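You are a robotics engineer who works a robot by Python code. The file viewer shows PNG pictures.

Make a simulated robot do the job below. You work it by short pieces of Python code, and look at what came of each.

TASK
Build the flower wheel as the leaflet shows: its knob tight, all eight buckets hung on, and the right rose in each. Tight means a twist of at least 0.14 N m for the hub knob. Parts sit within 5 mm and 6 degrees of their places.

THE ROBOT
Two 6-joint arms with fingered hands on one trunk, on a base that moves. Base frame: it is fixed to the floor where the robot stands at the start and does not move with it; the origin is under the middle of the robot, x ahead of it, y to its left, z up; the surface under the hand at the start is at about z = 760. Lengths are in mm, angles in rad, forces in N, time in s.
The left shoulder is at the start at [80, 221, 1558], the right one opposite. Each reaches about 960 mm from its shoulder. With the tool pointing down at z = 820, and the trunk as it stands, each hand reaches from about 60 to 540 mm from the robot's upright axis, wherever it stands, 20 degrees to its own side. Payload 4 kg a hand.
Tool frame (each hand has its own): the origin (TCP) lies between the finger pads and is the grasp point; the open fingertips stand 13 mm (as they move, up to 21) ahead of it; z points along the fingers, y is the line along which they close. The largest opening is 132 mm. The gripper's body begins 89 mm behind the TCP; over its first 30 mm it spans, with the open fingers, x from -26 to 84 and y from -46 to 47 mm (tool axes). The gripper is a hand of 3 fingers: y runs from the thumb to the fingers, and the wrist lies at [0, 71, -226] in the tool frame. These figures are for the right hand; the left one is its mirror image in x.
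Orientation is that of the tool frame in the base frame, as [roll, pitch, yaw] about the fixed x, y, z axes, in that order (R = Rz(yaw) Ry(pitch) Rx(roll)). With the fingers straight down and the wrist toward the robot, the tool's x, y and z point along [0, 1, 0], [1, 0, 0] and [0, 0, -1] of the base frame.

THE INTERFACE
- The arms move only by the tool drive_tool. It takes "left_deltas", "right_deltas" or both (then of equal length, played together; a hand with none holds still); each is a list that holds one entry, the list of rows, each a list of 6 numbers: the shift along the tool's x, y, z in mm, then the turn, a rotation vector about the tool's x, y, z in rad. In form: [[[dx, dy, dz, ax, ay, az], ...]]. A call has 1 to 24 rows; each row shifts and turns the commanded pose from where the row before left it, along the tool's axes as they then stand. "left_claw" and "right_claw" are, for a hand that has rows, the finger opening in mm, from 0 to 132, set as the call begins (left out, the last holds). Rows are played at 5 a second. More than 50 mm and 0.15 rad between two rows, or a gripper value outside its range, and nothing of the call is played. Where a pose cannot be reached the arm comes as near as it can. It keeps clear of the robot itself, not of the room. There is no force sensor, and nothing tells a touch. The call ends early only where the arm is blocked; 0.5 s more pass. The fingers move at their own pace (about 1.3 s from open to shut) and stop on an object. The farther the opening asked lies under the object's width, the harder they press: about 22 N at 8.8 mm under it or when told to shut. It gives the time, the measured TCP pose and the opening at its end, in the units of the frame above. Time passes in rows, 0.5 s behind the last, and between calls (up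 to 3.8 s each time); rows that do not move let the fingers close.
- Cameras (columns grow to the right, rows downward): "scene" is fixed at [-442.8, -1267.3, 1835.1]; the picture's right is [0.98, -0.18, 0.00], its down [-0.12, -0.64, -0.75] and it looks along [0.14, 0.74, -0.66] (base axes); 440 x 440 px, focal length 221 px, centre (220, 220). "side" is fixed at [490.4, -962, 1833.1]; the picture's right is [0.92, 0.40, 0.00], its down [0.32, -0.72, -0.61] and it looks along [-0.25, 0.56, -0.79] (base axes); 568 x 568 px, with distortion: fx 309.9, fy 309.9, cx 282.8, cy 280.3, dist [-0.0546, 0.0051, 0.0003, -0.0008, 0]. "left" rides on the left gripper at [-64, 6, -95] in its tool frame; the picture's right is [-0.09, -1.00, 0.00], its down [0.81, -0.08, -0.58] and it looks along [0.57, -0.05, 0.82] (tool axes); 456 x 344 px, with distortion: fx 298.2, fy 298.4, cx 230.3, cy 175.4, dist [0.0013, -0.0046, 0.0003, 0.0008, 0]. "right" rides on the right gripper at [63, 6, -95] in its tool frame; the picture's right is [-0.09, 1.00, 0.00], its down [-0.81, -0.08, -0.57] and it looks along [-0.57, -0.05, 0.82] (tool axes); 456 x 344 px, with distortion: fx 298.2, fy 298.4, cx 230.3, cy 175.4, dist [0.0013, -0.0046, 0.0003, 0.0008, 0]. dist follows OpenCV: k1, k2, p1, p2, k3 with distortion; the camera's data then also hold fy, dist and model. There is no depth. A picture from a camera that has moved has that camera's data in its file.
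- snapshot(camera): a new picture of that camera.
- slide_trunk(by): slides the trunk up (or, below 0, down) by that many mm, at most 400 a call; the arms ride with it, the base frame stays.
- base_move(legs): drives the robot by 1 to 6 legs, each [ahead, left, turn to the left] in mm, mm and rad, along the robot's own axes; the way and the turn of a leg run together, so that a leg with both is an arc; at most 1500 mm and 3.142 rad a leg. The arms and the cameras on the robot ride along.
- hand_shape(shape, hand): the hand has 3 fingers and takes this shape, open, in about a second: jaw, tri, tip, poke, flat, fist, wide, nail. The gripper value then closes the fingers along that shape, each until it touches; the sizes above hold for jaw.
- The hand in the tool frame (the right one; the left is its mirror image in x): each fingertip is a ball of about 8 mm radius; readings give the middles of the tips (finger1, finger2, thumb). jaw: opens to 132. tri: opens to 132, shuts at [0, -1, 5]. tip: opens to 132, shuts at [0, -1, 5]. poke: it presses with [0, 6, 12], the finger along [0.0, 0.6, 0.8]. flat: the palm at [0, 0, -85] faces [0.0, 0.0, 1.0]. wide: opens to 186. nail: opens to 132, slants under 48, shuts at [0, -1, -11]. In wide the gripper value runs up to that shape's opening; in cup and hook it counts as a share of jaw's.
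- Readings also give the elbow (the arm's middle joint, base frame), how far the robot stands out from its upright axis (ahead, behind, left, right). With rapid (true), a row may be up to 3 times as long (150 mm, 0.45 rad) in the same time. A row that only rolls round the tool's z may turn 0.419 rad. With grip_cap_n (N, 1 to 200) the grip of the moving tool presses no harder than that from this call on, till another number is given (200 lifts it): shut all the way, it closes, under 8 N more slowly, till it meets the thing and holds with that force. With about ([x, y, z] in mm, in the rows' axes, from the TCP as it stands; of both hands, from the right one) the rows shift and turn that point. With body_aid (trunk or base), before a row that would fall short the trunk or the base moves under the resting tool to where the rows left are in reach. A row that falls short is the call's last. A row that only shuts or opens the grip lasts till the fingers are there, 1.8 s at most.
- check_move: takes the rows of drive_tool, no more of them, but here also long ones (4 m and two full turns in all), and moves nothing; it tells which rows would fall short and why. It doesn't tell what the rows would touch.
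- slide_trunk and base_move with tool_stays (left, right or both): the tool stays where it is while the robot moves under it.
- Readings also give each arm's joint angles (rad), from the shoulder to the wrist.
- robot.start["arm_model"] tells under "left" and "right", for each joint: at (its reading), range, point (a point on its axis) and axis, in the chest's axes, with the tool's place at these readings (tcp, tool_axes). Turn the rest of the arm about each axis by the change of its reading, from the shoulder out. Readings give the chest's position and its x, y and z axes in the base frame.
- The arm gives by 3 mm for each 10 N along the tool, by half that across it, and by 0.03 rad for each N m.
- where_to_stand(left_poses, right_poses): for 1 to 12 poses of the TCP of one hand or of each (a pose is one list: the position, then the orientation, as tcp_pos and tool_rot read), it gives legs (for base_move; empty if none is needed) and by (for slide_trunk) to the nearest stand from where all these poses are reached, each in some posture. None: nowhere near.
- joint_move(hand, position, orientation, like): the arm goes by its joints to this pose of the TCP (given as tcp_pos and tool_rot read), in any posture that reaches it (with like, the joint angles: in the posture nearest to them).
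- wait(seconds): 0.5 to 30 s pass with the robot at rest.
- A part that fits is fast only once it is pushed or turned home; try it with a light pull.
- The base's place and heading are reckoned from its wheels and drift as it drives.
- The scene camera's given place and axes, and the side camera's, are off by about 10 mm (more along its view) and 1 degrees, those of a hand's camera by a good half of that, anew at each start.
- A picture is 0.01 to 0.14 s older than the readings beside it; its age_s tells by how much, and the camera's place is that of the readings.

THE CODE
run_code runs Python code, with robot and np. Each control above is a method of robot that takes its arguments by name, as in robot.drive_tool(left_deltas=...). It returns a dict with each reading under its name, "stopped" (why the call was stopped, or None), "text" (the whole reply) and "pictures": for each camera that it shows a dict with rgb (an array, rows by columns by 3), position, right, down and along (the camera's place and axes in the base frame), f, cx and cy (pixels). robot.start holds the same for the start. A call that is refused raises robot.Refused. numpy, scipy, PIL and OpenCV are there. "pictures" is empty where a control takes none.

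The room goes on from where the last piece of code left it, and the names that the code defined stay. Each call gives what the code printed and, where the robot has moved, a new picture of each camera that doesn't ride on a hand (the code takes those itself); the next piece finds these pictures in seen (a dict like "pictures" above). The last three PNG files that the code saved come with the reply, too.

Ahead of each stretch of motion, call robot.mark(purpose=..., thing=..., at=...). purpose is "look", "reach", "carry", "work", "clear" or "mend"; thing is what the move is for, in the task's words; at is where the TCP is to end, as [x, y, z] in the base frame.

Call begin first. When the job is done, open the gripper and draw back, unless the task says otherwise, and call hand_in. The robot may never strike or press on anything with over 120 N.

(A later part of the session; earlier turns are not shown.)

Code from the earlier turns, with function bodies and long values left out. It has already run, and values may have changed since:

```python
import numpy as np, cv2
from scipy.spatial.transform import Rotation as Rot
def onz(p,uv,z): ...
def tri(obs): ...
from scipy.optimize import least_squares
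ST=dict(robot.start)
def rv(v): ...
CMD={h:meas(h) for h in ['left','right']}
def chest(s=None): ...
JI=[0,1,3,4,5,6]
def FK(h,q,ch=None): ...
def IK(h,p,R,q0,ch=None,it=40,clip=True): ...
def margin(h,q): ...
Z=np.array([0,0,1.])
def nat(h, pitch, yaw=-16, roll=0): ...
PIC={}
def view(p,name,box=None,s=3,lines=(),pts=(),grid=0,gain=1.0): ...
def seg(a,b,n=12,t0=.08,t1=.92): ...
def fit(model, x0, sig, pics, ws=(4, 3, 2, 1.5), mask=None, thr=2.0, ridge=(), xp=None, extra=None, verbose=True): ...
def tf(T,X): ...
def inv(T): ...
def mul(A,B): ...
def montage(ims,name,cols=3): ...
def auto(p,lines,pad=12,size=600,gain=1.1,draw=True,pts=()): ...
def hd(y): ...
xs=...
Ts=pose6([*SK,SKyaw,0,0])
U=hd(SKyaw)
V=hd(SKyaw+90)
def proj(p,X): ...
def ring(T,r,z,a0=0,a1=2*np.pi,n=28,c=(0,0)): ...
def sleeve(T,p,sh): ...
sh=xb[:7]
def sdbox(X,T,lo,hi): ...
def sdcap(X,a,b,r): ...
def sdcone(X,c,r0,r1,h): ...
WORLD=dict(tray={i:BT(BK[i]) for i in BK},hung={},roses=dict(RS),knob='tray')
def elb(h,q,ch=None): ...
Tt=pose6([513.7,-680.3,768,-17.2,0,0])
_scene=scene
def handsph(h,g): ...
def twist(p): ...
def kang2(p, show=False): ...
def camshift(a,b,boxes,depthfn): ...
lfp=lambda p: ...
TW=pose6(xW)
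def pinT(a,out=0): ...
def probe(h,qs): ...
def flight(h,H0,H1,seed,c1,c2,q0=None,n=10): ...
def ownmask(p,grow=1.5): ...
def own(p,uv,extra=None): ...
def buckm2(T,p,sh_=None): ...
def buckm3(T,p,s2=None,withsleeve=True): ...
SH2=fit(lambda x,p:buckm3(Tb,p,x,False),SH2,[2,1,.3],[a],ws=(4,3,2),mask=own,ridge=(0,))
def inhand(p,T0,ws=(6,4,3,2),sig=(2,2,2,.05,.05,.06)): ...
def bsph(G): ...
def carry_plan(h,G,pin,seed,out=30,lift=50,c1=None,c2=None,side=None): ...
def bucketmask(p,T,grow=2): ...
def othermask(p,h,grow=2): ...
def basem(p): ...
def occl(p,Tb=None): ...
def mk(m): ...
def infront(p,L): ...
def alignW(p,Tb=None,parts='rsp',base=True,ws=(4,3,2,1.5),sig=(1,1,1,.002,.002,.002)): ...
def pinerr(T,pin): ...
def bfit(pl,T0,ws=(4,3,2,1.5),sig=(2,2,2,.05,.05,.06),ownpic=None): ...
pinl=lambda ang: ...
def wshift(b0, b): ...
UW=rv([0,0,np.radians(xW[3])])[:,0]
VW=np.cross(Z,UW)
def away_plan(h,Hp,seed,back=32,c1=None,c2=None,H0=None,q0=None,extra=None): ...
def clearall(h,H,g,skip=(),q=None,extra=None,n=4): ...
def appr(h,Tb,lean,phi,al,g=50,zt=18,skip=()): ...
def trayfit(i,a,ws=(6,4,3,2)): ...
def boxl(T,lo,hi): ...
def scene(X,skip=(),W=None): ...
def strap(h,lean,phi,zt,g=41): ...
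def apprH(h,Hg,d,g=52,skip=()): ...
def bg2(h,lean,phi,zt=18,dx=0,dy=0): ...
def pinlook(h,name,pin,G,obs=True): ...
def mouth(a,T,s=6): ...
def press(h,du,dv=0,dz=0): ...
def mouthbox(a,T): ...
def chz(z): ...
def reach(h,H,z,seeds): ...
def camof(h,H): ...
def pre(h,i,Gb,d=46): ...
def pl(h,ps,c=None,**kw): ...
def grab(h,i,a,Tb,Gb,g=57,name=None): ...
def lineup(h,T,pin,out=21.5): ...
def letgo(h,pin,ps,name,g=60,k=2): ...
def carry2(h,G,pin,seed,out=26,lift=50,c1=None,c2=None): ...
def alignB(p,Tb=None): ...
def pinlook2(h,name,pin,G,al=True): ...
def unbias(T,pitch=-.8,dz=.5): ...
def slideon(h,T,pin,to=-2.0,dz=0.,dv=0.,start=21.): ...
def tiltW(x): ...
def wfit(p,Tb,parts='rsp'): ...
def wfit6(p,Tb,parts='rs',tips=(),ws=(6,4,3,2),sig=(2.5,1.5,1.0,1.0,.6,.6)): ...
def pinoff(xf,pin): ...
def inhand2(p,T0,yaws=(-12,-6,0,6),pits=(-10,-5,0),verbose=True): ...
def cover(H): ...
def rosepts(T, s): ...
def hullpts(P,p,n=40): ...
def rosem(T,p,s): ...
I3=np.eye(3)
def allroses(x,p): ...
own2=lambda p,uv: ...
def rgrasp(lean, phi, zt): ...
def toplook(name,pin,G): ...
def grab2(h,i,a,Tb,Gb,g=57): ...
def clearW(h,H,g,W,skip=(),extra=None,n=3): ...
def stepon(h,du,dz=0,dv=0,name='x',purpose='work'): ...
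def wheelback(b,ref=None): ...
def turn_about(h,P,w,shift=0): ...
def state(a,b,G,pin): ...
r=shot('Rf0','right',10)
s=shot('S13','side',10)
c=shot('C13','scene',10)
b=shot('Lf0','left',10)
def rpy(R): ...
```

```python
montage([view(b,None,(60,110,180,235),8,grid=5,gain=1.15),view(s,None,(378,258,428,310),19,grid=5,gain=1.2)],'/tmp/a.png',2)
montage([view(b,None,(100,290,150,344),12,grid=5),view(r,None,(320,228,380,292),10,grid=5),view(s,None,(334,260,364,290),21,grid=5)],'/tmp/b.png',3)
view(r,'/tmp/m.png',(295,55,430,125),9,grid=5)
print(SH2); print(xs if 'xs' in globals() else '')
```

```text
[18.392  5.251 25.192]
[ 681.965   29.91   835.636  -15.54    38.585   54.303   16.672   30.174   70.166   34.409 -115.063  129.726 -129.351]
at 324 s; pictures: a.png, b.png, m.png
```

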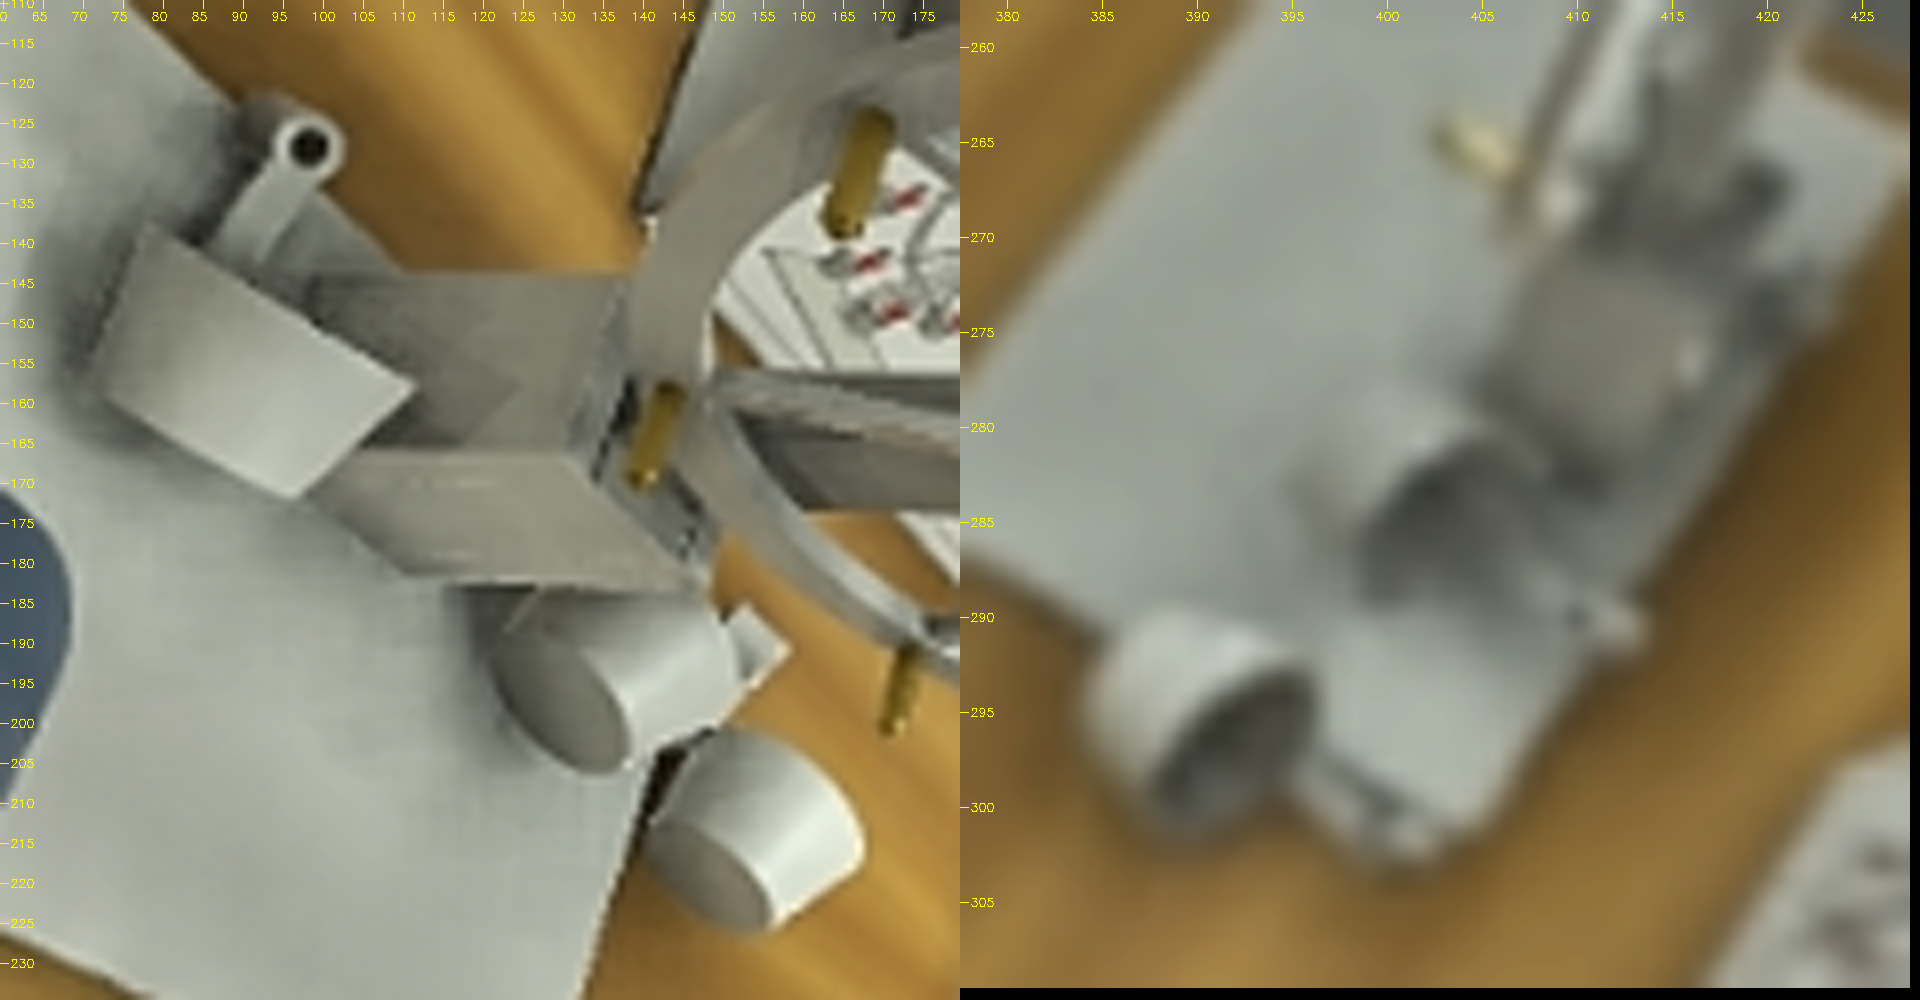

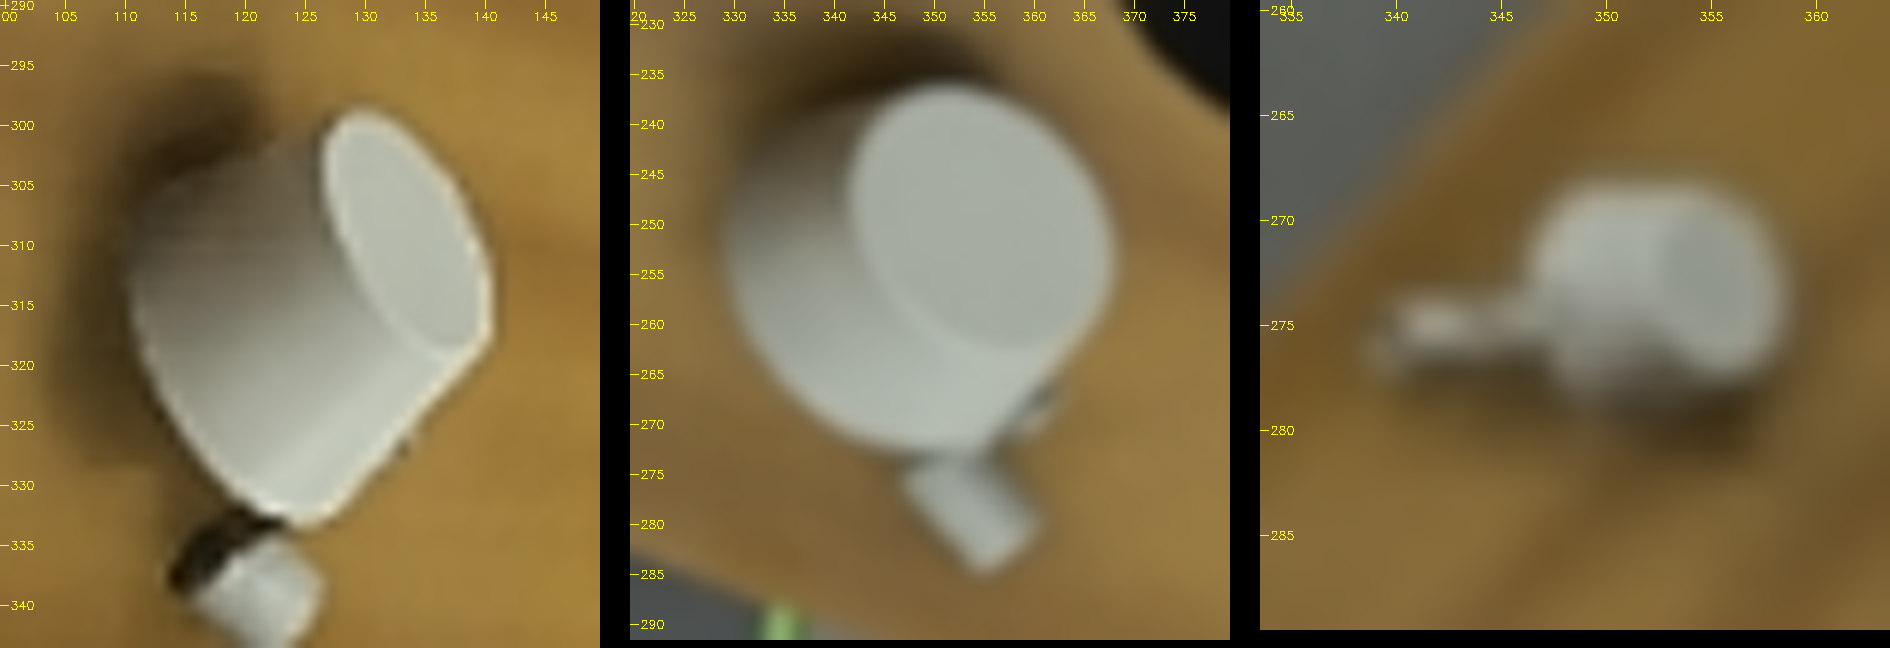

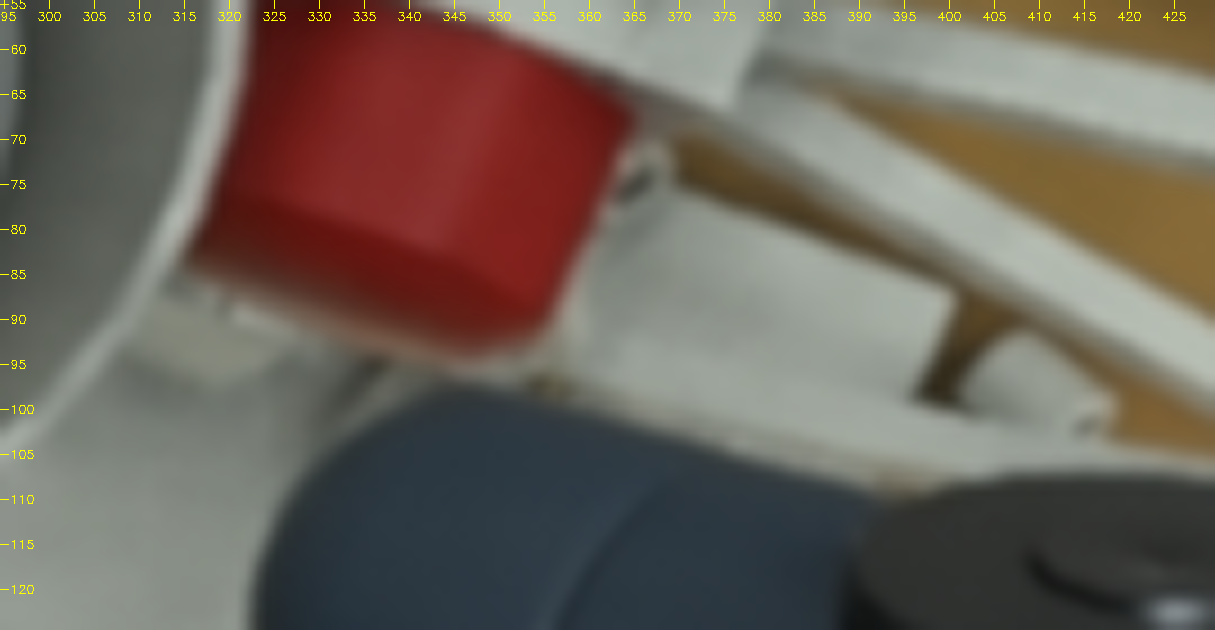

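```python
RO,RBo,HH=25.4,18.4,29.1   # outer rim r, outer bottom r, height
KP={'B':(0,0,0),'C':(0,0,HH),'c':(0,0,15.5),'S':(33.3,0,55.5),'M':(24.8,0,55.5),'E':(41.8,0,55.5)}
t_=np.linspace(0,2*np.pi,36,endpoint=False); c_,s_=np.cos(t_),np.sin(t_)
BV=np.vstack([np.c_[RBo*c_,RBo*s_,0*t_],np.c_[RO*c_,RO*s_,0*t_+HH]]+[np.c_[0*t_+x,6.4*c_,55.5+6.4*s_] for x in (24.8,41.8)])
def hitcup(o,X,eps=1.2):
    # is the way from o to X (bucket frame) blocked by the cup's wall or bottom
    d=X-o; n=np.linalg.norm(d,axis=1); d=d/n[:,None]; k=(RO-.5-RBo)/HH; r0=RBo-.4
    A=d[:,0]**2+d[:,1]**2-(k*d[:,2])**2; B=2*(o[0]*d[:,0]+o[1]*d[:,1]-k*d[:,2]*(r0+k*o[2])); C=o[0]**2+o[1]**2-(r0+k*o[2])**2
    D_=B*B-4*A*C; hit=np.zeros(len(X),bool); sq=np.sqrt(np.maximum(D_,0))
    for sg in (1,-1):
        t=(-B+sg*sq)/(2*A); z=o[2]+t*d[:,2]; hit|=(D_>0)&(t>0)&(t<n-eps*2.5)&(z>.3)&(z<HH-.3)
    t=(.5-o[2])/d[:,2]; P=o+t[:,None]*d; hit|=(t>0)&(t<n-eps*2.5)&(np.hypot(P[:,0],P[:,1])<r0)
    return hit
def gmodel(T,p):
    o=tf(inv(T),p['position']); k=(RO-RBo)/HH; az=np.arctan2(o[1],o[0]); da=np.arccos(np.clip((RBo+k*o[2])/np.hypot(o[0],o[1]),-.999,.999))
    L=[ring(T,RO-.3,HH,0.25,2*np.pi-.25,44),ring(T,RBo,0,0,2*np.pi,36)]
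    for sg in (1,-1):
        e=np.array([np.cos(az+sg*da),np.sin(az+sg*da),0]); L.append(tf(T,seg(e*RBo,e*RO+Z*HH,9,.12,.88)))
    L+=[tf(T,seg((25.4,sg*5.2,32),(25.4,sg*5.2,47),6,0,1)) for sg in (1,-1)]+sleeve(T,p,sh)
    X=np.vstack(L); v=~hitcup(o,tf(inv(T),X))
    if abs((RBo+k*o[2])/np.hypot(o[0],o[1]))>.97: v[80:98]=False
    gmodel.vis=v; gmodel.X=X; return L
def gvis(T,p):
    L=gmodel(T,p); v=gmodel.vis; out=[]; i=0
    for l in L:
        m=v[i:i+len(l)]; i+=len(l)
        for j in range(len(l)-1):
            if m[j] and m[j+1]: out.append(l[j:j+2])
    return out
def pert(T0,x): c=np.array([0,0,18.]); return tf(T0,c)+x[:3]-T0[1]@rv(x[3:])@c,T0[1]@rv(x[3:])
def gfit(pics,T0,ws=(4,3,2,1.5),sig=(2,2,2,.08,.08,.1),mask=None,ground=None,verbose=True):
    def m(p,uv):
        ok=gmodel.vis.copy()
        if p['cam'] in ('left','right'): ok&=own(p,uv)
        if mask: ok&=mask(p,uv)
        return ok
    ex_=None if ground is None else (lambda x:[(tf(pert(T0,x),BV)[:,2].min()-ground)/.7])
    x=fit(lambda x,p:gmodel(pert(T0,x),p),np.zeros(6),sig,pics,ws=ws,mask=m,extra=ex_,verbose=verbose); return pert(T0,x)
def pnp(obs,ground=None,n=60):
    best=None; rg=np.random.default_rng(1); p0,_,uv0=obs[0]; X0=onz(p0,uv0,(ground or 760)+22)
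    def res(x):
        T=(x[:3],rv(x[3:])); e=[(proj(p,tf(T,KP[k]))-uv)*(1 if p['cam'] in ('left','right') else 1.2) for p,k,uv in obs]
        return np.r_[np.concatenate(e),0 if ground is None else (tf(T,BV)[:,2].min()-ground)/1.5]
    for _ in range(n):
        r_=least_squares(res,np.r_[X0,Rot.random(random_state=rg).as_rotvec()],max_nfev=60)
        if best is None or r_.cost<best.cost: best=r_
    print('pnp cost',round(best.cost,2)); return best.x[:3],rv(best.x[3:])
OB={2:([(b,'B',(133.5,309)),(b,'S',(121.5,338.5)),(r,'B',(354.7,249.5)),(r,'S',(353.7,278)),(r,'E',(357.8,282.5)),(r,'C',(347,255)),(s,'B',(355.5,273.3)),(s,'S',(341,275.3))],760.5),
3:([(r,'B',(186.5,153)),(r,'C',(166,149)),(r,'M',(152.5,131.5)),(r,'E',(154.5,123.5)),(s,'c',(392.3,241)),(s,'S',(399.3,240.7))],None),
4:([(r,'B',(177.8,111.5)),(r,'S',(197.7,149)),(r,'E',(197.2,154.5)),(r,'C',(191.5,119)),(s,'c',(402.5,247)),(s,'S',(391.5,248.8))],760.5),
5:([(b,'B',(83.8,165)),(b,'C',(95,147.5)),(b,'M',(98.2,128)),(b,'E',(94,126)),(c,'c',(320.5,192))],765.5),
6:([(b,'B',(129.5,197)),(b,'S',(153,190)),(s,'C',(403.3,285.5)),(s,'S',(411.3,290.3)),(r,'S',(365,75)),(b,'C',(140.5,188))],765.5),
7:([(b,'B',(148,219)),(b,'C',(158,210)),(s,'C',(392,297)),(s,'S',(400,302)),(r,'S',(409,97))],760.5)}
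FB={}; ims=[]
for i,(obs,gz) in OB.items():
    FB[i]=pnp(obs,gz); T=FB[i]; print(i,tf(T,KP['c']).round(1),'axis',T[1][:,2].round(2),'sleeve dir',T[1][:,0].round(2),'low',tf(T,BV)[:,2].min().round(1))
    for p in {id(o[0]):o[0] for o in obs}.values(): ims.append(auto(p,gvis(T,p),pad=6,size=380))
montage(ims,'/tmp/m.png',5)
```

```text
pnp cost 1.69
2 [442.5 -64.8 785.7] axis [-0.61  0.04 -0.79] sleeve dir [-0.66 -0.58  0.48] low 759.4
pnp cost 2.36
3 [567.4 199.7 792.1] axis [0.13 0.98 0.15] sleeve dir [ 0.73  0.   -0.69] low 764.7
pnp cost 2.05
4 [617.2 189.7 788. ] axis [-0.37 -0.51 -0.78] sleeve dir [-0.92  0.08  0.39] low 760.6
pnp cost 3.42
5 [677.2  91.  791.1] axis [ 0.92 -0.08  0.38] sleeve dir [ 0.32 -0.38 -0.87] low 766.6
pnp cost 178.52
6 [641.3 -16.6 793.5] axis [ 0.46 -0.86 -0.25] sleeve dir [0.63 0.11 0.77] low 765.5
pnp cost 2.31
7 [ 616.5 -109.2  781.9] axis [ 0.76 -0.61  0.23] sleeve dir [ 0.62  0.55 -0.56] low 760.4
at 324 s; pictures: m.png
```

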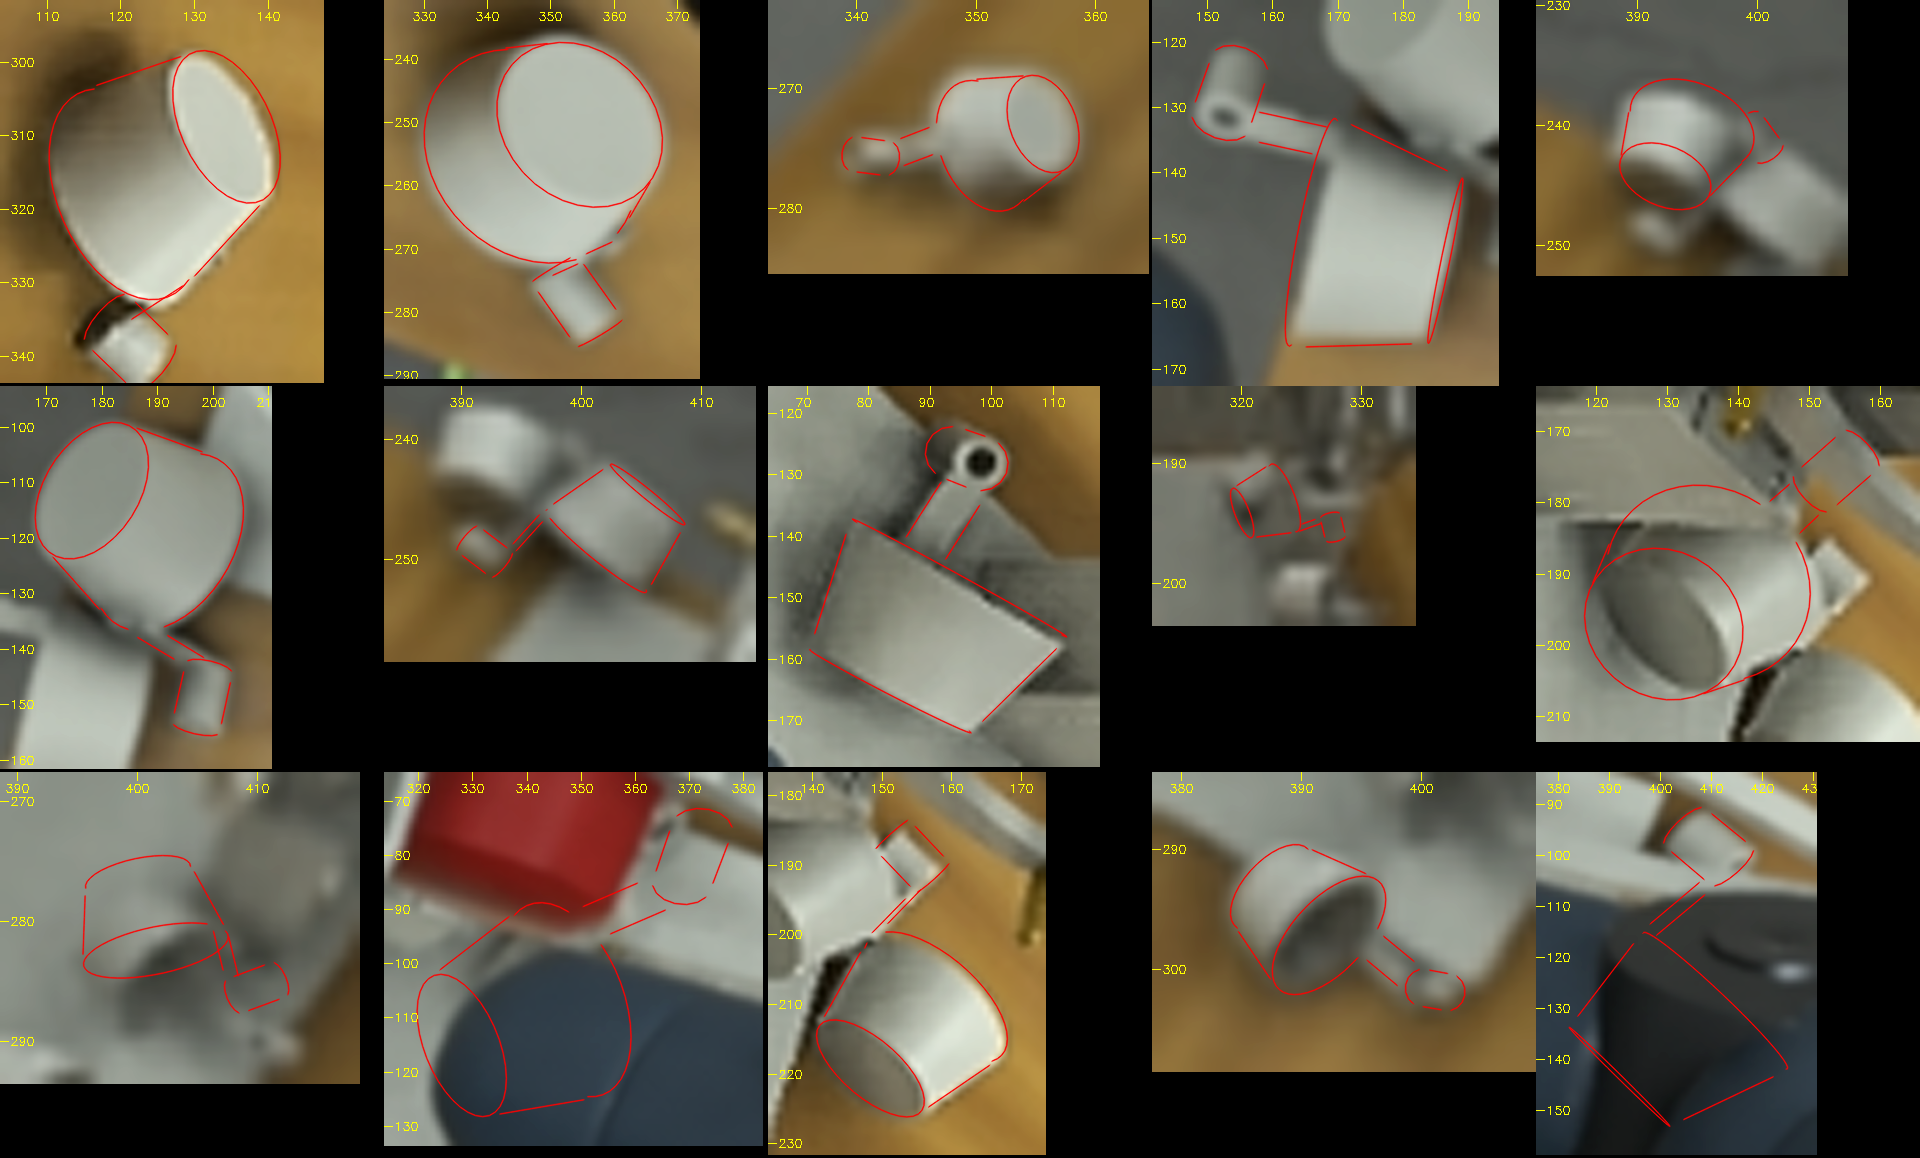

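```python
OB[6]=([(b,'B',(129.5,197)),(s,'C',(403.3,285.5)),(s,'S',(411.3,290.3)),(r,'M',(365,75)),(b,'C',(140.5,188))],765.5)
FB[6]=pnp(*OB[6])
def pnp1():
    obs=[(r,'B',(223.6,273.2)),(r,'C',(222.4,281.5)),(r,'S',(231.7,287.7)),(r,'M',(229.5,287.7)),(s,'c',(295.4,283.2)),(s,'S',(287.0,286.6))]
    best=None; rg=np.random.default_rng(1)
    for _ in range(30):
        r_=least_squares(lambda x:np.concatenate([proj(p,tf((x[:3],rv(x[3:])),KP[k]))-uv for p,k,uv in obs]),np.r_[108,145,280,Rot.random(random_state=rg).as_rotvec()])
        if best is None or r_.cost<best.cost: best=r_
    print(best.cost); return best.x[:3],rv(best.x[3:])
FB[1]=pnp1()
ims=[]; VP={1:[r,s],2:[b,r,s],3:[r,s],4:[r,s],5:[b],6:[b,s],7:[b,s,r]}; GZ={1:None,2:760.5,3:760.5,4:760.5,5:765.5,6:765.5,7:760.5}
for i in range(1,8):
    if i!=1: FB[i]=gfit(VP[i],FB[i],ws=(3,2,1.5),ground=GZ[i],verbose=False)
    T=FB[i]; print(i,tf(T,KP['c']).round(1),'axis',T[1][:,2].round(2),'sleeve dir',T[1][:,0].round(2),'low',tf(T,BV)[:,2].min().round(1))
    for p in VP[i]: ims.append(auto(p,gvis(T,p),pad=6,size=380))
montage(ims,'/tmp/m.png',5)
# the table's left edge and front edge
e1=[onz(r,uv,760.5) for uv in ((146.5,215),(163,160.5),(184.5,97))]; print(np.round(e1,1),[(e@U).round(1) for e in e1],[(e@V).round(1) for e in e1])
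print([ (i,(tf(FB[i],KP['c'])@np.c_[U,V]).round(1)) for i in FB], U)
```

```text
pnp cost 0.28
0.3398639353895194
1 [106.3 145.3 280. ] axis [-1.   -0.01 -0.02] sleeve dir [ 0.02 -0.94 -0.34] low 254.4
2 [441.9 -63.7 786.1] axis [-0.62  0.1  -0.78] sleeve dir [-0.63 -0.66  0.42] low 759.5
3 [568.  200.1 787.2] axis [0.19 0.96 0.23] sleeve dir [ 0.64  0.06 -0.77] low 760.1
4 [616.9 189.9 787.9] axis [-0.36 -0.54 -0.76] sleeve dir [-0.92  0.08  0.38] low 760.7
5 [677.1  89.  789.1] axis [ 0.9  -0.1   0.42] sleeve dir [ 0.37 -0.3  -0.88] low 765.9
6 [646.5 -31.5 787.7] axis [ 0.69 -0.7   0.19] sleeve dir [ 0.68  0.52 -0.52] low 765.4
7 [ 615.6 -109.3  781.5] axis [ 0.75 -0.62  0.23] sleeve dir [ 0.62  0.55 -0.56] low 760.0
[[457.9 249.2 760.5]
 [547.9 226.7 760.5]
 [645.6 198.9 760.5]] [np.float64(374.4), np.float64(467.1), np.float64(568.7)] [np.float64(362.8), np.float64(365.2), np.float64(364.6)]
[(2, array([442.8,  57. ])), (3, array([493.6, 344.9])), (4, array([543.4, 348.2])), (5, array([628.5, 267.1])), (6, array([631.3, 142.9])), (7, array([622.4,  59.7])), (1, array([ 63.5, 168.4]))] [ 0.963 -0.268  0.   ]
at 324 s; pictures: m.png
```

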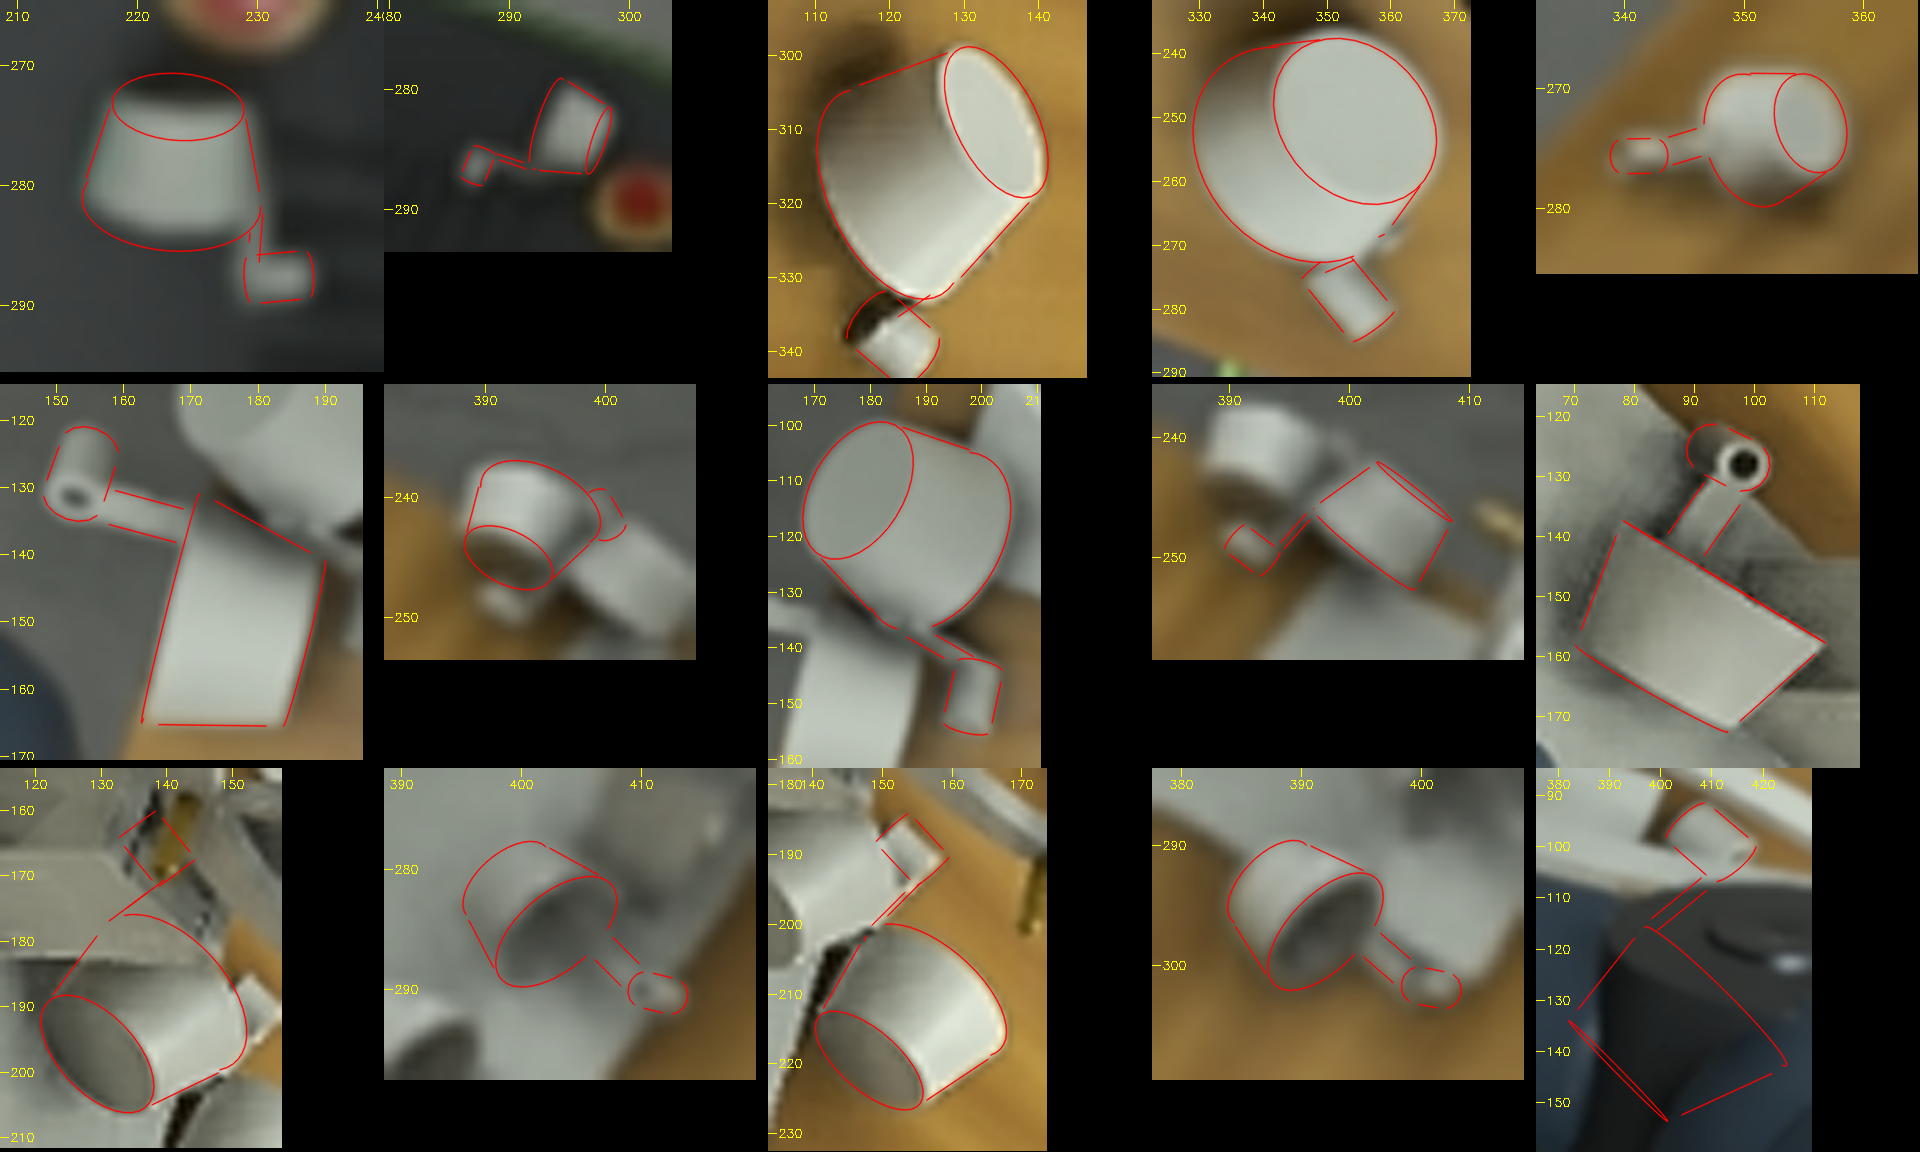

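```python
tc=onz(PIC['Lb1'],(190.5,227.5),768); print('tray corner',tc,tc@U,tc@V)
O3=(np.zeros(3),I3)
def sdbucket(X,T):
    Y=(X-T[0])@T[1]
    return np.minimum.reduce([sdcone(Y,np.zeros(3),18.4,25.4,29.3),sdcap(Y,np.array([28,0,55.5]),np.array([39,0,55.5]),7),sdbox(Y,O3,(24.3,-5.2,21),(27,5.2,52))])
TTB=(np.zeros(3),np.c_[U,V,Z]); TRAYV=tc@V
def scene(X,skip=(),W=None):
    W=W or WORLD; o=_scene(X,(),W)
    o['holder']=sdbox(X,Tt,(-16.5,-25.3,0),(20.7,28.5,29.5))
    o['table']=sdbox(X,TTB,(370,-3000,730),(1100,364.5,760.5))
    o['tray']=sdbox(X,TTB,(tc@U-10,-620,755),(760,TRAYV+10,768.5))
    o['plate']=sdbox(X,Ts,(xs[10],xs[12],-76),(xs[9],xs[11],-70.2))
    for k in skip: o.pop(k,None)
    return o
WORLD['tray']={i:FB[i] for i in range(2,8)}
def ggrasp(h,lean,phi,up=1,zt=None):
    sl=abs(np.sin(np.radians(lean))); zt=min(17.5,26.5-12*sl) if zt is None else zt
    R=nat(h,90-lean,phi,0 if up>0 else 180); return np.array([0,0,zt])-R[:,2]*4.5-R[:,1]*1.0,R
HS={(h,g):handsph(h,g) for h in ('left','right') for g in (42,54,58)}
def cl(h,Hs_,g,W=None,skip=()):
    S=HS[(h,g)]; X=np.vstack([tf(H,S[:,:3]) for H in Hs_]); rr=np.tile(S[:,3],len(Hs_)); o={k:(v-rr).min() for k,v in scene(X,skip,W).items()}; k=min(o,key=o.get); return o[k],k
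def ownclear(h,Gb,g=54):
    S=HS[(h,g)]; Y=np.vstack([tf((Gb[0]-Gb[1][:,2]*d,Gb[1]),S[:,:3]) for d in (0,10,20,35)]); rr=np.tile(S[:,3],4)
    return (np.minimum(sdcap(Y,np.array([28,0,55.5]),np.array([39,0,55.5]),7),sdbox(Y,O3,(24.3,-5.2,21),(27,5.2,52)))-rr).min()
import time; t0=time.time(); CAND={}
for i in range(2,8):
    for h in ('left','right'):
        out=[]
        for up in (1,-1):
            for lean in range(30,181,10):
                for phi in range(-180,180,10):
                    Gb=ggrasp(h,lean,phi,up); H=mul(FB[i],Gb)
                    if H[1][2,2]>-.05: continue
                    if ownclear(h,Gb)<1: continue
                    c,k=cl(h,[(H[0]-H[1][:,2]*d,H[1]) for d in (0,12,25,45)],54,skip=['b%d'%i])
                    if c>-1: out.append((up,lean,phi,round(c,1),k))
        CAND[i,h]=out; print(i,h,len(out),sorted([o for o in out if abs(o[2])<=60],key=lambda o:-o[3])[:7],round(time.time()-t0))
```

```text
tray corner [ 354.6   -219.032  768.   ] 400.3187610617478 -116.0209598939854
2 left 173 [(-1, 180, 60, np.float64(11.6), 'table'), (-1, 160, 60, np.float64(10.0), 'table'), (-1, 180, 50, np.float64(8.9), 'table'), (-1, 160, 50, np.float64(5.3), 'wheel'), (-1, 180, 40, np.float64(5.3), 'table'), (-1, 170, 60, np.float64(3.9), 'wheel'), (-1, 180, 30, np.float64(1.9), 'table')] 5
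2 right 168 [(1, 180, 60, np.float64(11.6), 'table'), (1, 180, 50, np.float64(8.9), 'table'), (1, 180, 40, np.float64(5.3), 'table'), (1, 170, 60, np.float64(3.9), 'wheel'), (1, 180, 30, np.float64(1.9), 'table'), (-1, 180, 10, np.float64(1.7), 'wheel'), (1, 170, 50, np.float64(-0.8), 'wheel')] 10
3 left 0 [] 13
3 right 0 [] 16
4 left 85 [(-1, 120, 0, np.float64(5.8), 'table'), (-1, 120, 10, np.float64(5.2), 'table'), (-1, 130, 0, np.float64(4.6), 'table'), (-1, 140, 0, np.float64(4.5), 'table'), (-1, 150, 0, np.float64(4.5), 'table'), (-1, 160, 0, np.float64(4.5), 'table'), (-1, 120, 20, np.float64(4.4), 'table')] 21
4 right 75 [(1, 140, 0, np.float64(4.5), 'table'), (1, 150, 0, np.float64(4.5), 'table'), (1, 160, 0, np.float64(4.5), 'table'), (1, 170, 0, np.float64(4.3), 'b3'), (1, 140, 10, np.float64(4.0), 'table'), (1, 150, 10, np.float64(4.0), 'table'), (1, 160, 10, np.float64(4.0), 'table')] 26
5 left 0 [] 29
5 right 0 [] 32
6 left 3 [(-1, 30, -60, np.float64(-0.8), 'b7')] 36
6 right 2 [(1, 50, -50, np.float64(-0.6), 'wheel'), (1, 40, -60, np.float64(-0.9), 'socket')] 39
7 left 36 [(-1, 60, -50, np.float64(6.8), 'table'), (1, 60, -50, np.float64(6.1), 'wheel'), (1, 50, -50, np.float64(6.0), 'plate'), (-1, 30, -60, np.float64(5.5), 'plate'), (-1, 40, -60, np.float64(5.5), 'plate'), (-1, 50, -50, np.float64(5.2), 'table'), (1, 40, -40, np.float64(4.4), 'table')] 42
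7 right 31 [(1, 60, -50, np.float64(6.8), 'table'), (-1, 60, -50, np.float64(6.1), 'wheel'), (-1, 50, -50, np.float64(6.0), 'plate'), (1, 40, -60, np.float64(5.5), 'plate'), (1, 50, -60, np.float64(5.4), 'plate'), (1, 50, -50, np.float64(5.2), 'table'), (-1, 40, -40, np.float64(4.4), 'table')] 45
at 324 s; pictures: none, as the robot has not moved
```

```python
def ggrasp(h,lean,phi,up=1,zt=None,skew=0):
    sl=abs(np.sin(np.radians(lean))); zt=min(17.5,26.5-12*sl) if zt is None else zt
    R=nat(h,90-lean,phi,0 if up>0 else 180); R=rv(hd(phi)*0)@R
    if skew: R=rv(hd(phi)*np.radians(skew))@R
    return np.array([0,0,zt])-R[:,2]*4.5-R[:,1]*1.0,R
def wrist_solutions(h,H,ch=None):
    # arm joints from the wrist point, then both wrist branches
    base=[0,.3,0,1.3,.5,-1.2,0.]; out=[]
    W=H[0]+H[1]@np.array([0,71,-226.]); q=np.array(base); c0=(ch or chest())[0]; sy=221 if h=='left' else -221
    q[0]=np.arctan2(W[1]-sy,W[0]-80)*(1 if h=='left' else -1)
    for _ in range(12):
        pp,RR,pts,ax=FK(h,q,ch); Wq=pp+RR@np.array([0,71,-226.]); e=W-Wq
        if np.linalg.norm(e)<2: break
        J=np.array([np.cross(ax[i],Wq-pts[i]) for i in (0,1,3)]).T; q[[0,1,3]]+=np.clip(np.linalg.lstsq(J,e,rcond=1e-3)[0],-.5,.5); q[3]=max(q[3],.1)
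    if np.linalg.norm(e)>15: return []
    q0=q.copy(); q0[4:]=0; pp,R0,pts,ax=FK(h,q0,ch); a,b_,c_=ax[4],ax[5],ax[6]; sg=np.sign(a@c_)
    B=np.c_[np.cross(b_,a),b_,a]; M=B.T@(H[1]@R0.T)@B; e=Rot.from_matrix(M).as_euler('ZYZ')
    for s5,s6,s7 in ((e[0],e[1],e[2]),(e[0]+np.pi,-e[1],e[2]+np.pi)):
        w=lambda x:(x+np.pi)%(2*np.pi)-np.pi; qq=q.copy(); qq[4:]=w(s5),s6,w(s7*sg)
        if margin(h,qq)>-.05:
            qq,er=IK(h,*H,qq,ch,it=6)
            if er<2e-3: out.append(qq)
    return out
import warnings; warnings.filterwarnings('ignore')
t0=time.time(); print(wrist_solutions('right',CMD['right']),ST['right_joint angles']); print(wrist_solutions('left',CMD['left']),ST['left_joint angles'],time.time()-t0)
```

```text
[array([-0.477,  0.521,  0.   ,  1.835, -2.567,  1.682, -1.158]), array([-0.477,  0.521,  0.   ,  1.835,  0.575, -1.682,  1.983])] [-0.483, 0.513, 0.0, 1.859, 0.565, -1.682, 1.993]
[array([ 0.609,  0.165,  0.   ,  1.573, -1.169,  1.434, -1.694]), array([ 0.608,  0.165,  0.   ,  1.573,  1.972, -1.434,  1.447])] [0.62, 0.157, 0.0, 1.585, 1.981, -1.443, 1.45] 0.03282642364501953
at 324 s; pictures: none, as the robot has not moved
```

```python
for h in ('left','right'):
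    for g in (46,48,50,52,56): HS[(h,g)]=handsph(h,g)
def armclear(h,H,q,W=None,skip=(),ch=None):
    pts=FK(h,q,ch)[2]; t=np.linspace(0,1,7)[:,None]; X=pts[3]*(1-t)+pts[5]*t; rr=np.array([60,52,45,42,42,45,55])
    o={k:(v-rr).min() for k,v in scene(X,skip,W).items()}; k=min(o,key=o.get); return o[k],k
def picks(i,h,gone=(),leans=range(30,171,10),phis=range(-180,180,10),zts=(None,),skews=(0,),thr=0.5,g=54,T=None,ch=None,ds=(0,12,25,45)):
    T=FB[i] if T is None else T; out=[]; skip=['b%d'%k for k in (i,*gone)]
    for up in (1,-1):
      for lean in leans:
        for phi in phis:
          for zt in zts:
            for sk in skews:
                Gb=ggrasp(h,lean,phi,up,zt,sk); H=mul(T,Gb)
                if H[1][2,2]>-.05 or ownclear(h,Gb,g)<1: continue
                c,k=cl(h,[(H[0]-H[1][:,2]*d,H[1]) for d in ds],g,skip=skip)
                if c<thr: continue
                for q in wrist_solutions(h,H,ch):
                    m=margin(h,q)
                    if m>.1 and elb(h,q,ch)>-10 and q[1]>-.37 and armclear(h,H,q,skip=skip,ch=ch)[0]>10: out.append(dict(up=up,lean=lean,phi=phi,zt=zt,sk=sk,c=round(float(c),1),k=k,m=round(float(m),2),q=q,Gb=Gb))
    return out
def show(L,n=8,key=lambda o:-min(o['c'],6)-5*min(o['m'],.4)):
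    for o in sorted(L,key=key)[:n]: print('   ',{k:v for k,v in o.items() if k not in ('q','Gb')},o['q'][JI].round(2))
t0=time.time(); PK={}
for i,gone in ((7,()),(2,()),(4,()),(3,(4,))):
    for h in ('left','right'):
        PK[i,h]=picks(i,h,gone,phis=range(-70,71,10)); print(i,h,len(PK[i,h]),round(time.time()-t0)); show(PK[i,h],6)
```

```text
7 left 26 3
    {'up': 1, 'lean': 130, 'phi': -40, 'zt': None, 'sk': 0, 'c': 4.4, 'k': 'table', 'm': 1.07} [-0.45  0.25  1.1   0.91 -0.88  0.49]
    {'up': 1, 'lean': 130, 'phi': -40, 'zt': None, 'sk': 0, 'c': 4.4, 'k': 'table', 'm': 0.35} [-0.45  0.25  1.1  -2.23  0.88 -2.66]
    {'up': 1, 'lean': 120, 'phi': -40, 'zt': None, 'sk': 0, 'c': 4.1, 'k': 'table', 'm': 0.45} [-0.48  0.29  1.12 -2.41  0.99 -2.38]
    {'up': 1, 'lean': 120, 'phi': -40, 'zt': None, 'sk': 0, 'c': 4.1, 'k': 'table', 'm': 1.02} [-0.48  0.29  1.12  0.73 -0.99  0.76]
    {'up': 1, 'lean': 110, 'phi': -40, 'zt': None, 'sk': 0, 'c': 3.9, 'k': 'table', 'm': 0.9} [-0.5   0.37  1.08  0.61 -1.11  0.97]
    {'up': 1, 'lean': 140, 'phi': -40, 'zt': None, 'sk': 0, 'c': 3.9, 'k': 'b6', 'm': 0.99} [-0.42  0.23  1.02  1.16 -0.82  0.13]
7 right 27 5
    {'up': 1, 'lean': 60, 'phi': -50, 'zt': None, 'sk': 0, 'c': 6.8, 'k': 'table', 'm': 0.55} [ 0.    0.46  0.97 -2.31  1.21 -1.02]
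    {'up': 1, 'lean': 60, 'phi': -50, 'zt': None, 'sk': 0, 'c': 6.8, 'k': 'table', 'm': 0.8} [ 0.    0.46  0.97  0.83 -1.21  2.12]
    {'up': 1, 'lean': 50, 'phi': -60, 'zt': None, 'sk': 0, 'c': 5.4, 'k': 'plate', 'm': 0.51} [-0.    0.69  0.56 -2.35  1.22 -0.94]
    {'up': 1, 'lean': 50, 'phi': -60, 'zt': None, 'sk': 0, 'c': 5.4, 'k': 'plate', 'm': 0.53} [-0.    0.69  0.56  0.79 -1.22  2.2 ]
    {'up': 1, 'lean': 50, 'phi': -50, 'zt': None, 'sk': 0, 'c': 5.2, 'k': 'table', 'm': 0.62} [ 0.04  0.62  0.66 -2.2   1.26 -1.09]
    {'up': 1, 'lean': 50, 'phi': -50, 'zt': None, 'sk': 0, 'c': 5.2, 'k': 'table', 'm': 0.62} [ 0.04  0.62  0.66  0.94 -1.26  2.05]
2 left 0 7
2 right 4 8
    {'up': 1, 'lean': 170, 'phi': 70, 'zt': None, 'sk': 0, 'c': 7.8, 'k': 'table', 'm': 0.38} [-0.1   0.39  0.96 -2.32  1.63 -0.69]
    {'up': 1, 'lean': 170, 'phi': 70, 'zt': None, 'sk': 0, 'c': 7.8, 'k': 'table', 'm': 0.38} [-0.1   0.39  0.96  0.82 -1.63  2.45]
    {'up': 1, 'lean': 170, 'phi': 60, 'zt': None, 'sk': 0, 'c': 3.9, 'k': 'wheel', 'm': 0.32} [-0.1   0.44  0.85 -2.27  1.68 -0.86]
    {'up': 1, 'lean': 170, 'phi': 60, 'zt': None, 'sk': 0, 'c': 3.9, 'k': 'wheel', 'm': 0.32} [-0.1   0.44  0.85  0.87 -1.68  2.28]
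4 left 0 10
4 right 0 12
3 left 94 16
    {'up': 1, 'lean': 30, 'phi': 30, 'zt': None, 'sk': 0, 'c': 6.1, 'k': 'table', 'm': 0.82} [ 0.35  0.29  1.05 -1.97  1.18 -0.71]
    {'up': 1, 'lean': 30, 'phi': 30, 'zt': None, 'sk': 0, 'c': 6.1, 'k': 'table', 'm': 0.57} [ 0.35  0.29  1.05  1.17 -1.18  2.43]
    {'up': 1, 'lean': 30, 'phi': 40, 'zt': None, 'sk': 0, 'c': 11.8, 'k': 'table', 'm': 0.74} [ 0.33  0.33  1.04 -2.12  1.19 -0.51]
    {'up': 1, 'lean': 30, 'phi': 50, 'zt': None, 'sk': 0, 'c': 10.7, 'k': 'plate', 'm': 0.61} [ 0.3   0.38  0.99 -2.26  1.21 -0.33]
    {'up': 1, 'lean': 40, 'phi': 30, 'zt': None, 'sk': 0, 'c': 7.6, 'k': 'table', 'm': 0.73} [ 0.3   0.21  1.25 -2.14  1.11 -0.64]
    {'up': 1, 'lean': 40, 'phi': 30, 'zt': None, 'sk': 0, 'c': 7.6, 'k': 'table', 'm': 0.5} [ 0.3   0.21  1.25  1.01 -1.11  2.5 ]
3 right 64 20
    {'up': 1, 'lean': 90, 'phi': 20, 'zt': None, 'sk': 0, 'c': 7.8, 'k': 'table', 'm': 0.57} [-0.65  0.72  0.6   0.44 -1.44  0.72]
    {'up': 1, 'lean': 100, 'phi': 20, 'zt': None, 'sk': 0, 'c': 7.9, 'k': 'table', 'm': 0.58} [-0.61  0.6   0.79  0.54 -1.43  0.58]
    {'up': 1, 'lean': 110, 'phi': 20, 'zt': None, 'sk': 0, 'c': 8.0, 'k': 'table', 'm': 0.62} [-0.56  0.52  0.86  0.66 -1.39  0.41]
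    {'up': 1, 'lean': 120, 'phi': 20, 'zt': None, 'sk': 0, 'c': 8.2, 'k': 'table', 'm': 0.66} [-0.51  0.49  0.84  0.79 -1.35  0.2 ]
    {'up': 1, 'lean': 130, 'phi': 20, 'zt': None, 'sk': 0, 'c': 8.5, 'k': 'table', 'm': 0.7} [-0.47  0.49  0.74  0.94 -1.31 -0.05]
    {'up': 1, 'lean': 140, 'phi': 20, 'zt': None, 'sk': 0, 'c': 8.5, 'k': 'table', 'm': 0.46} [-0.42  0.57  0.5   1.11 -1.28 -0.37]
at 324 s; pictures: none, as the robot has not moved
```

```python
import inspect, types
print(U,V,UW,VW,sh,SH2,RO,RBo,HH)
print({i:(tf(T,(0,0,18)).round(1),T[1][:,2].round(2),T[1][:,0].round(2)) for i,T in FB.items()})
print(TW[0],TRAYV,tc,Ts[0],xs)
view(s,'/tmp/a.png',s=2)
view(b,'/tmp/b.png',s=2.4)
view(r,'/tmp/c.png',s=2.4)
```

```text
[ 0.963 -0.268  0.   ] [0.268 0.963 0.   ] [ 0.963 -0.268 -0.   ] [ 0.268  0.963 -0.   ] [24.919 29.143 17.897 55.46  24.817 41.777  6.413] [18.392  5.251 25.192] 25.4 18.4 29.1
{2: (array([440.4, -63.4, 784.1]), array([-0.62,  0.1 , -0.78]), array([-0.63, -0.66,  0.42])), 3: (array([568.5, 202.5, 787.8]), array([0.19, 0.96, 0.23]), array([ 0.64,  0.06, -0.77])), 4: (array([616. , 188.6, 786. ]), array([-0.36, -0.54, -0.76]), array([-0.92,  0.08,  0.38])), 5: (array([679.4,  88.7, 790.1]), array([ 0.9 , -0.1 ,  0.42]), array([ 0.37, -0.3 , -0.88])), 6: (array([648.2, -33.2, 788.2]), array([ 0.69, -0.7 ,  0.19]), array([ 0.68,  0.52, -0.52])), 7: (array([ 617.5, -110.8,  782.1]), array([ 0.75, -0.62,  0.23]), array([ 0.62,  0.55, -0.56])), 1: (array([103.8, 145.2, 280. ]), array([-1.  , -0.01, -0.02]), array([ 0.02, -0.94, -0.34]))}
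[665.583  34.375 990.551] -116.0209598939854 [ 354.6   -219.032  768.   ] [681.965  29.91  835.636] [ 681.965   29.91   835.636  -15.54    38.585   54.303   16.672   30.174   70.166   34.409 -115.063  129.726 -129.351]
at 324 s; pictures: a.png, b.png, c.png
```

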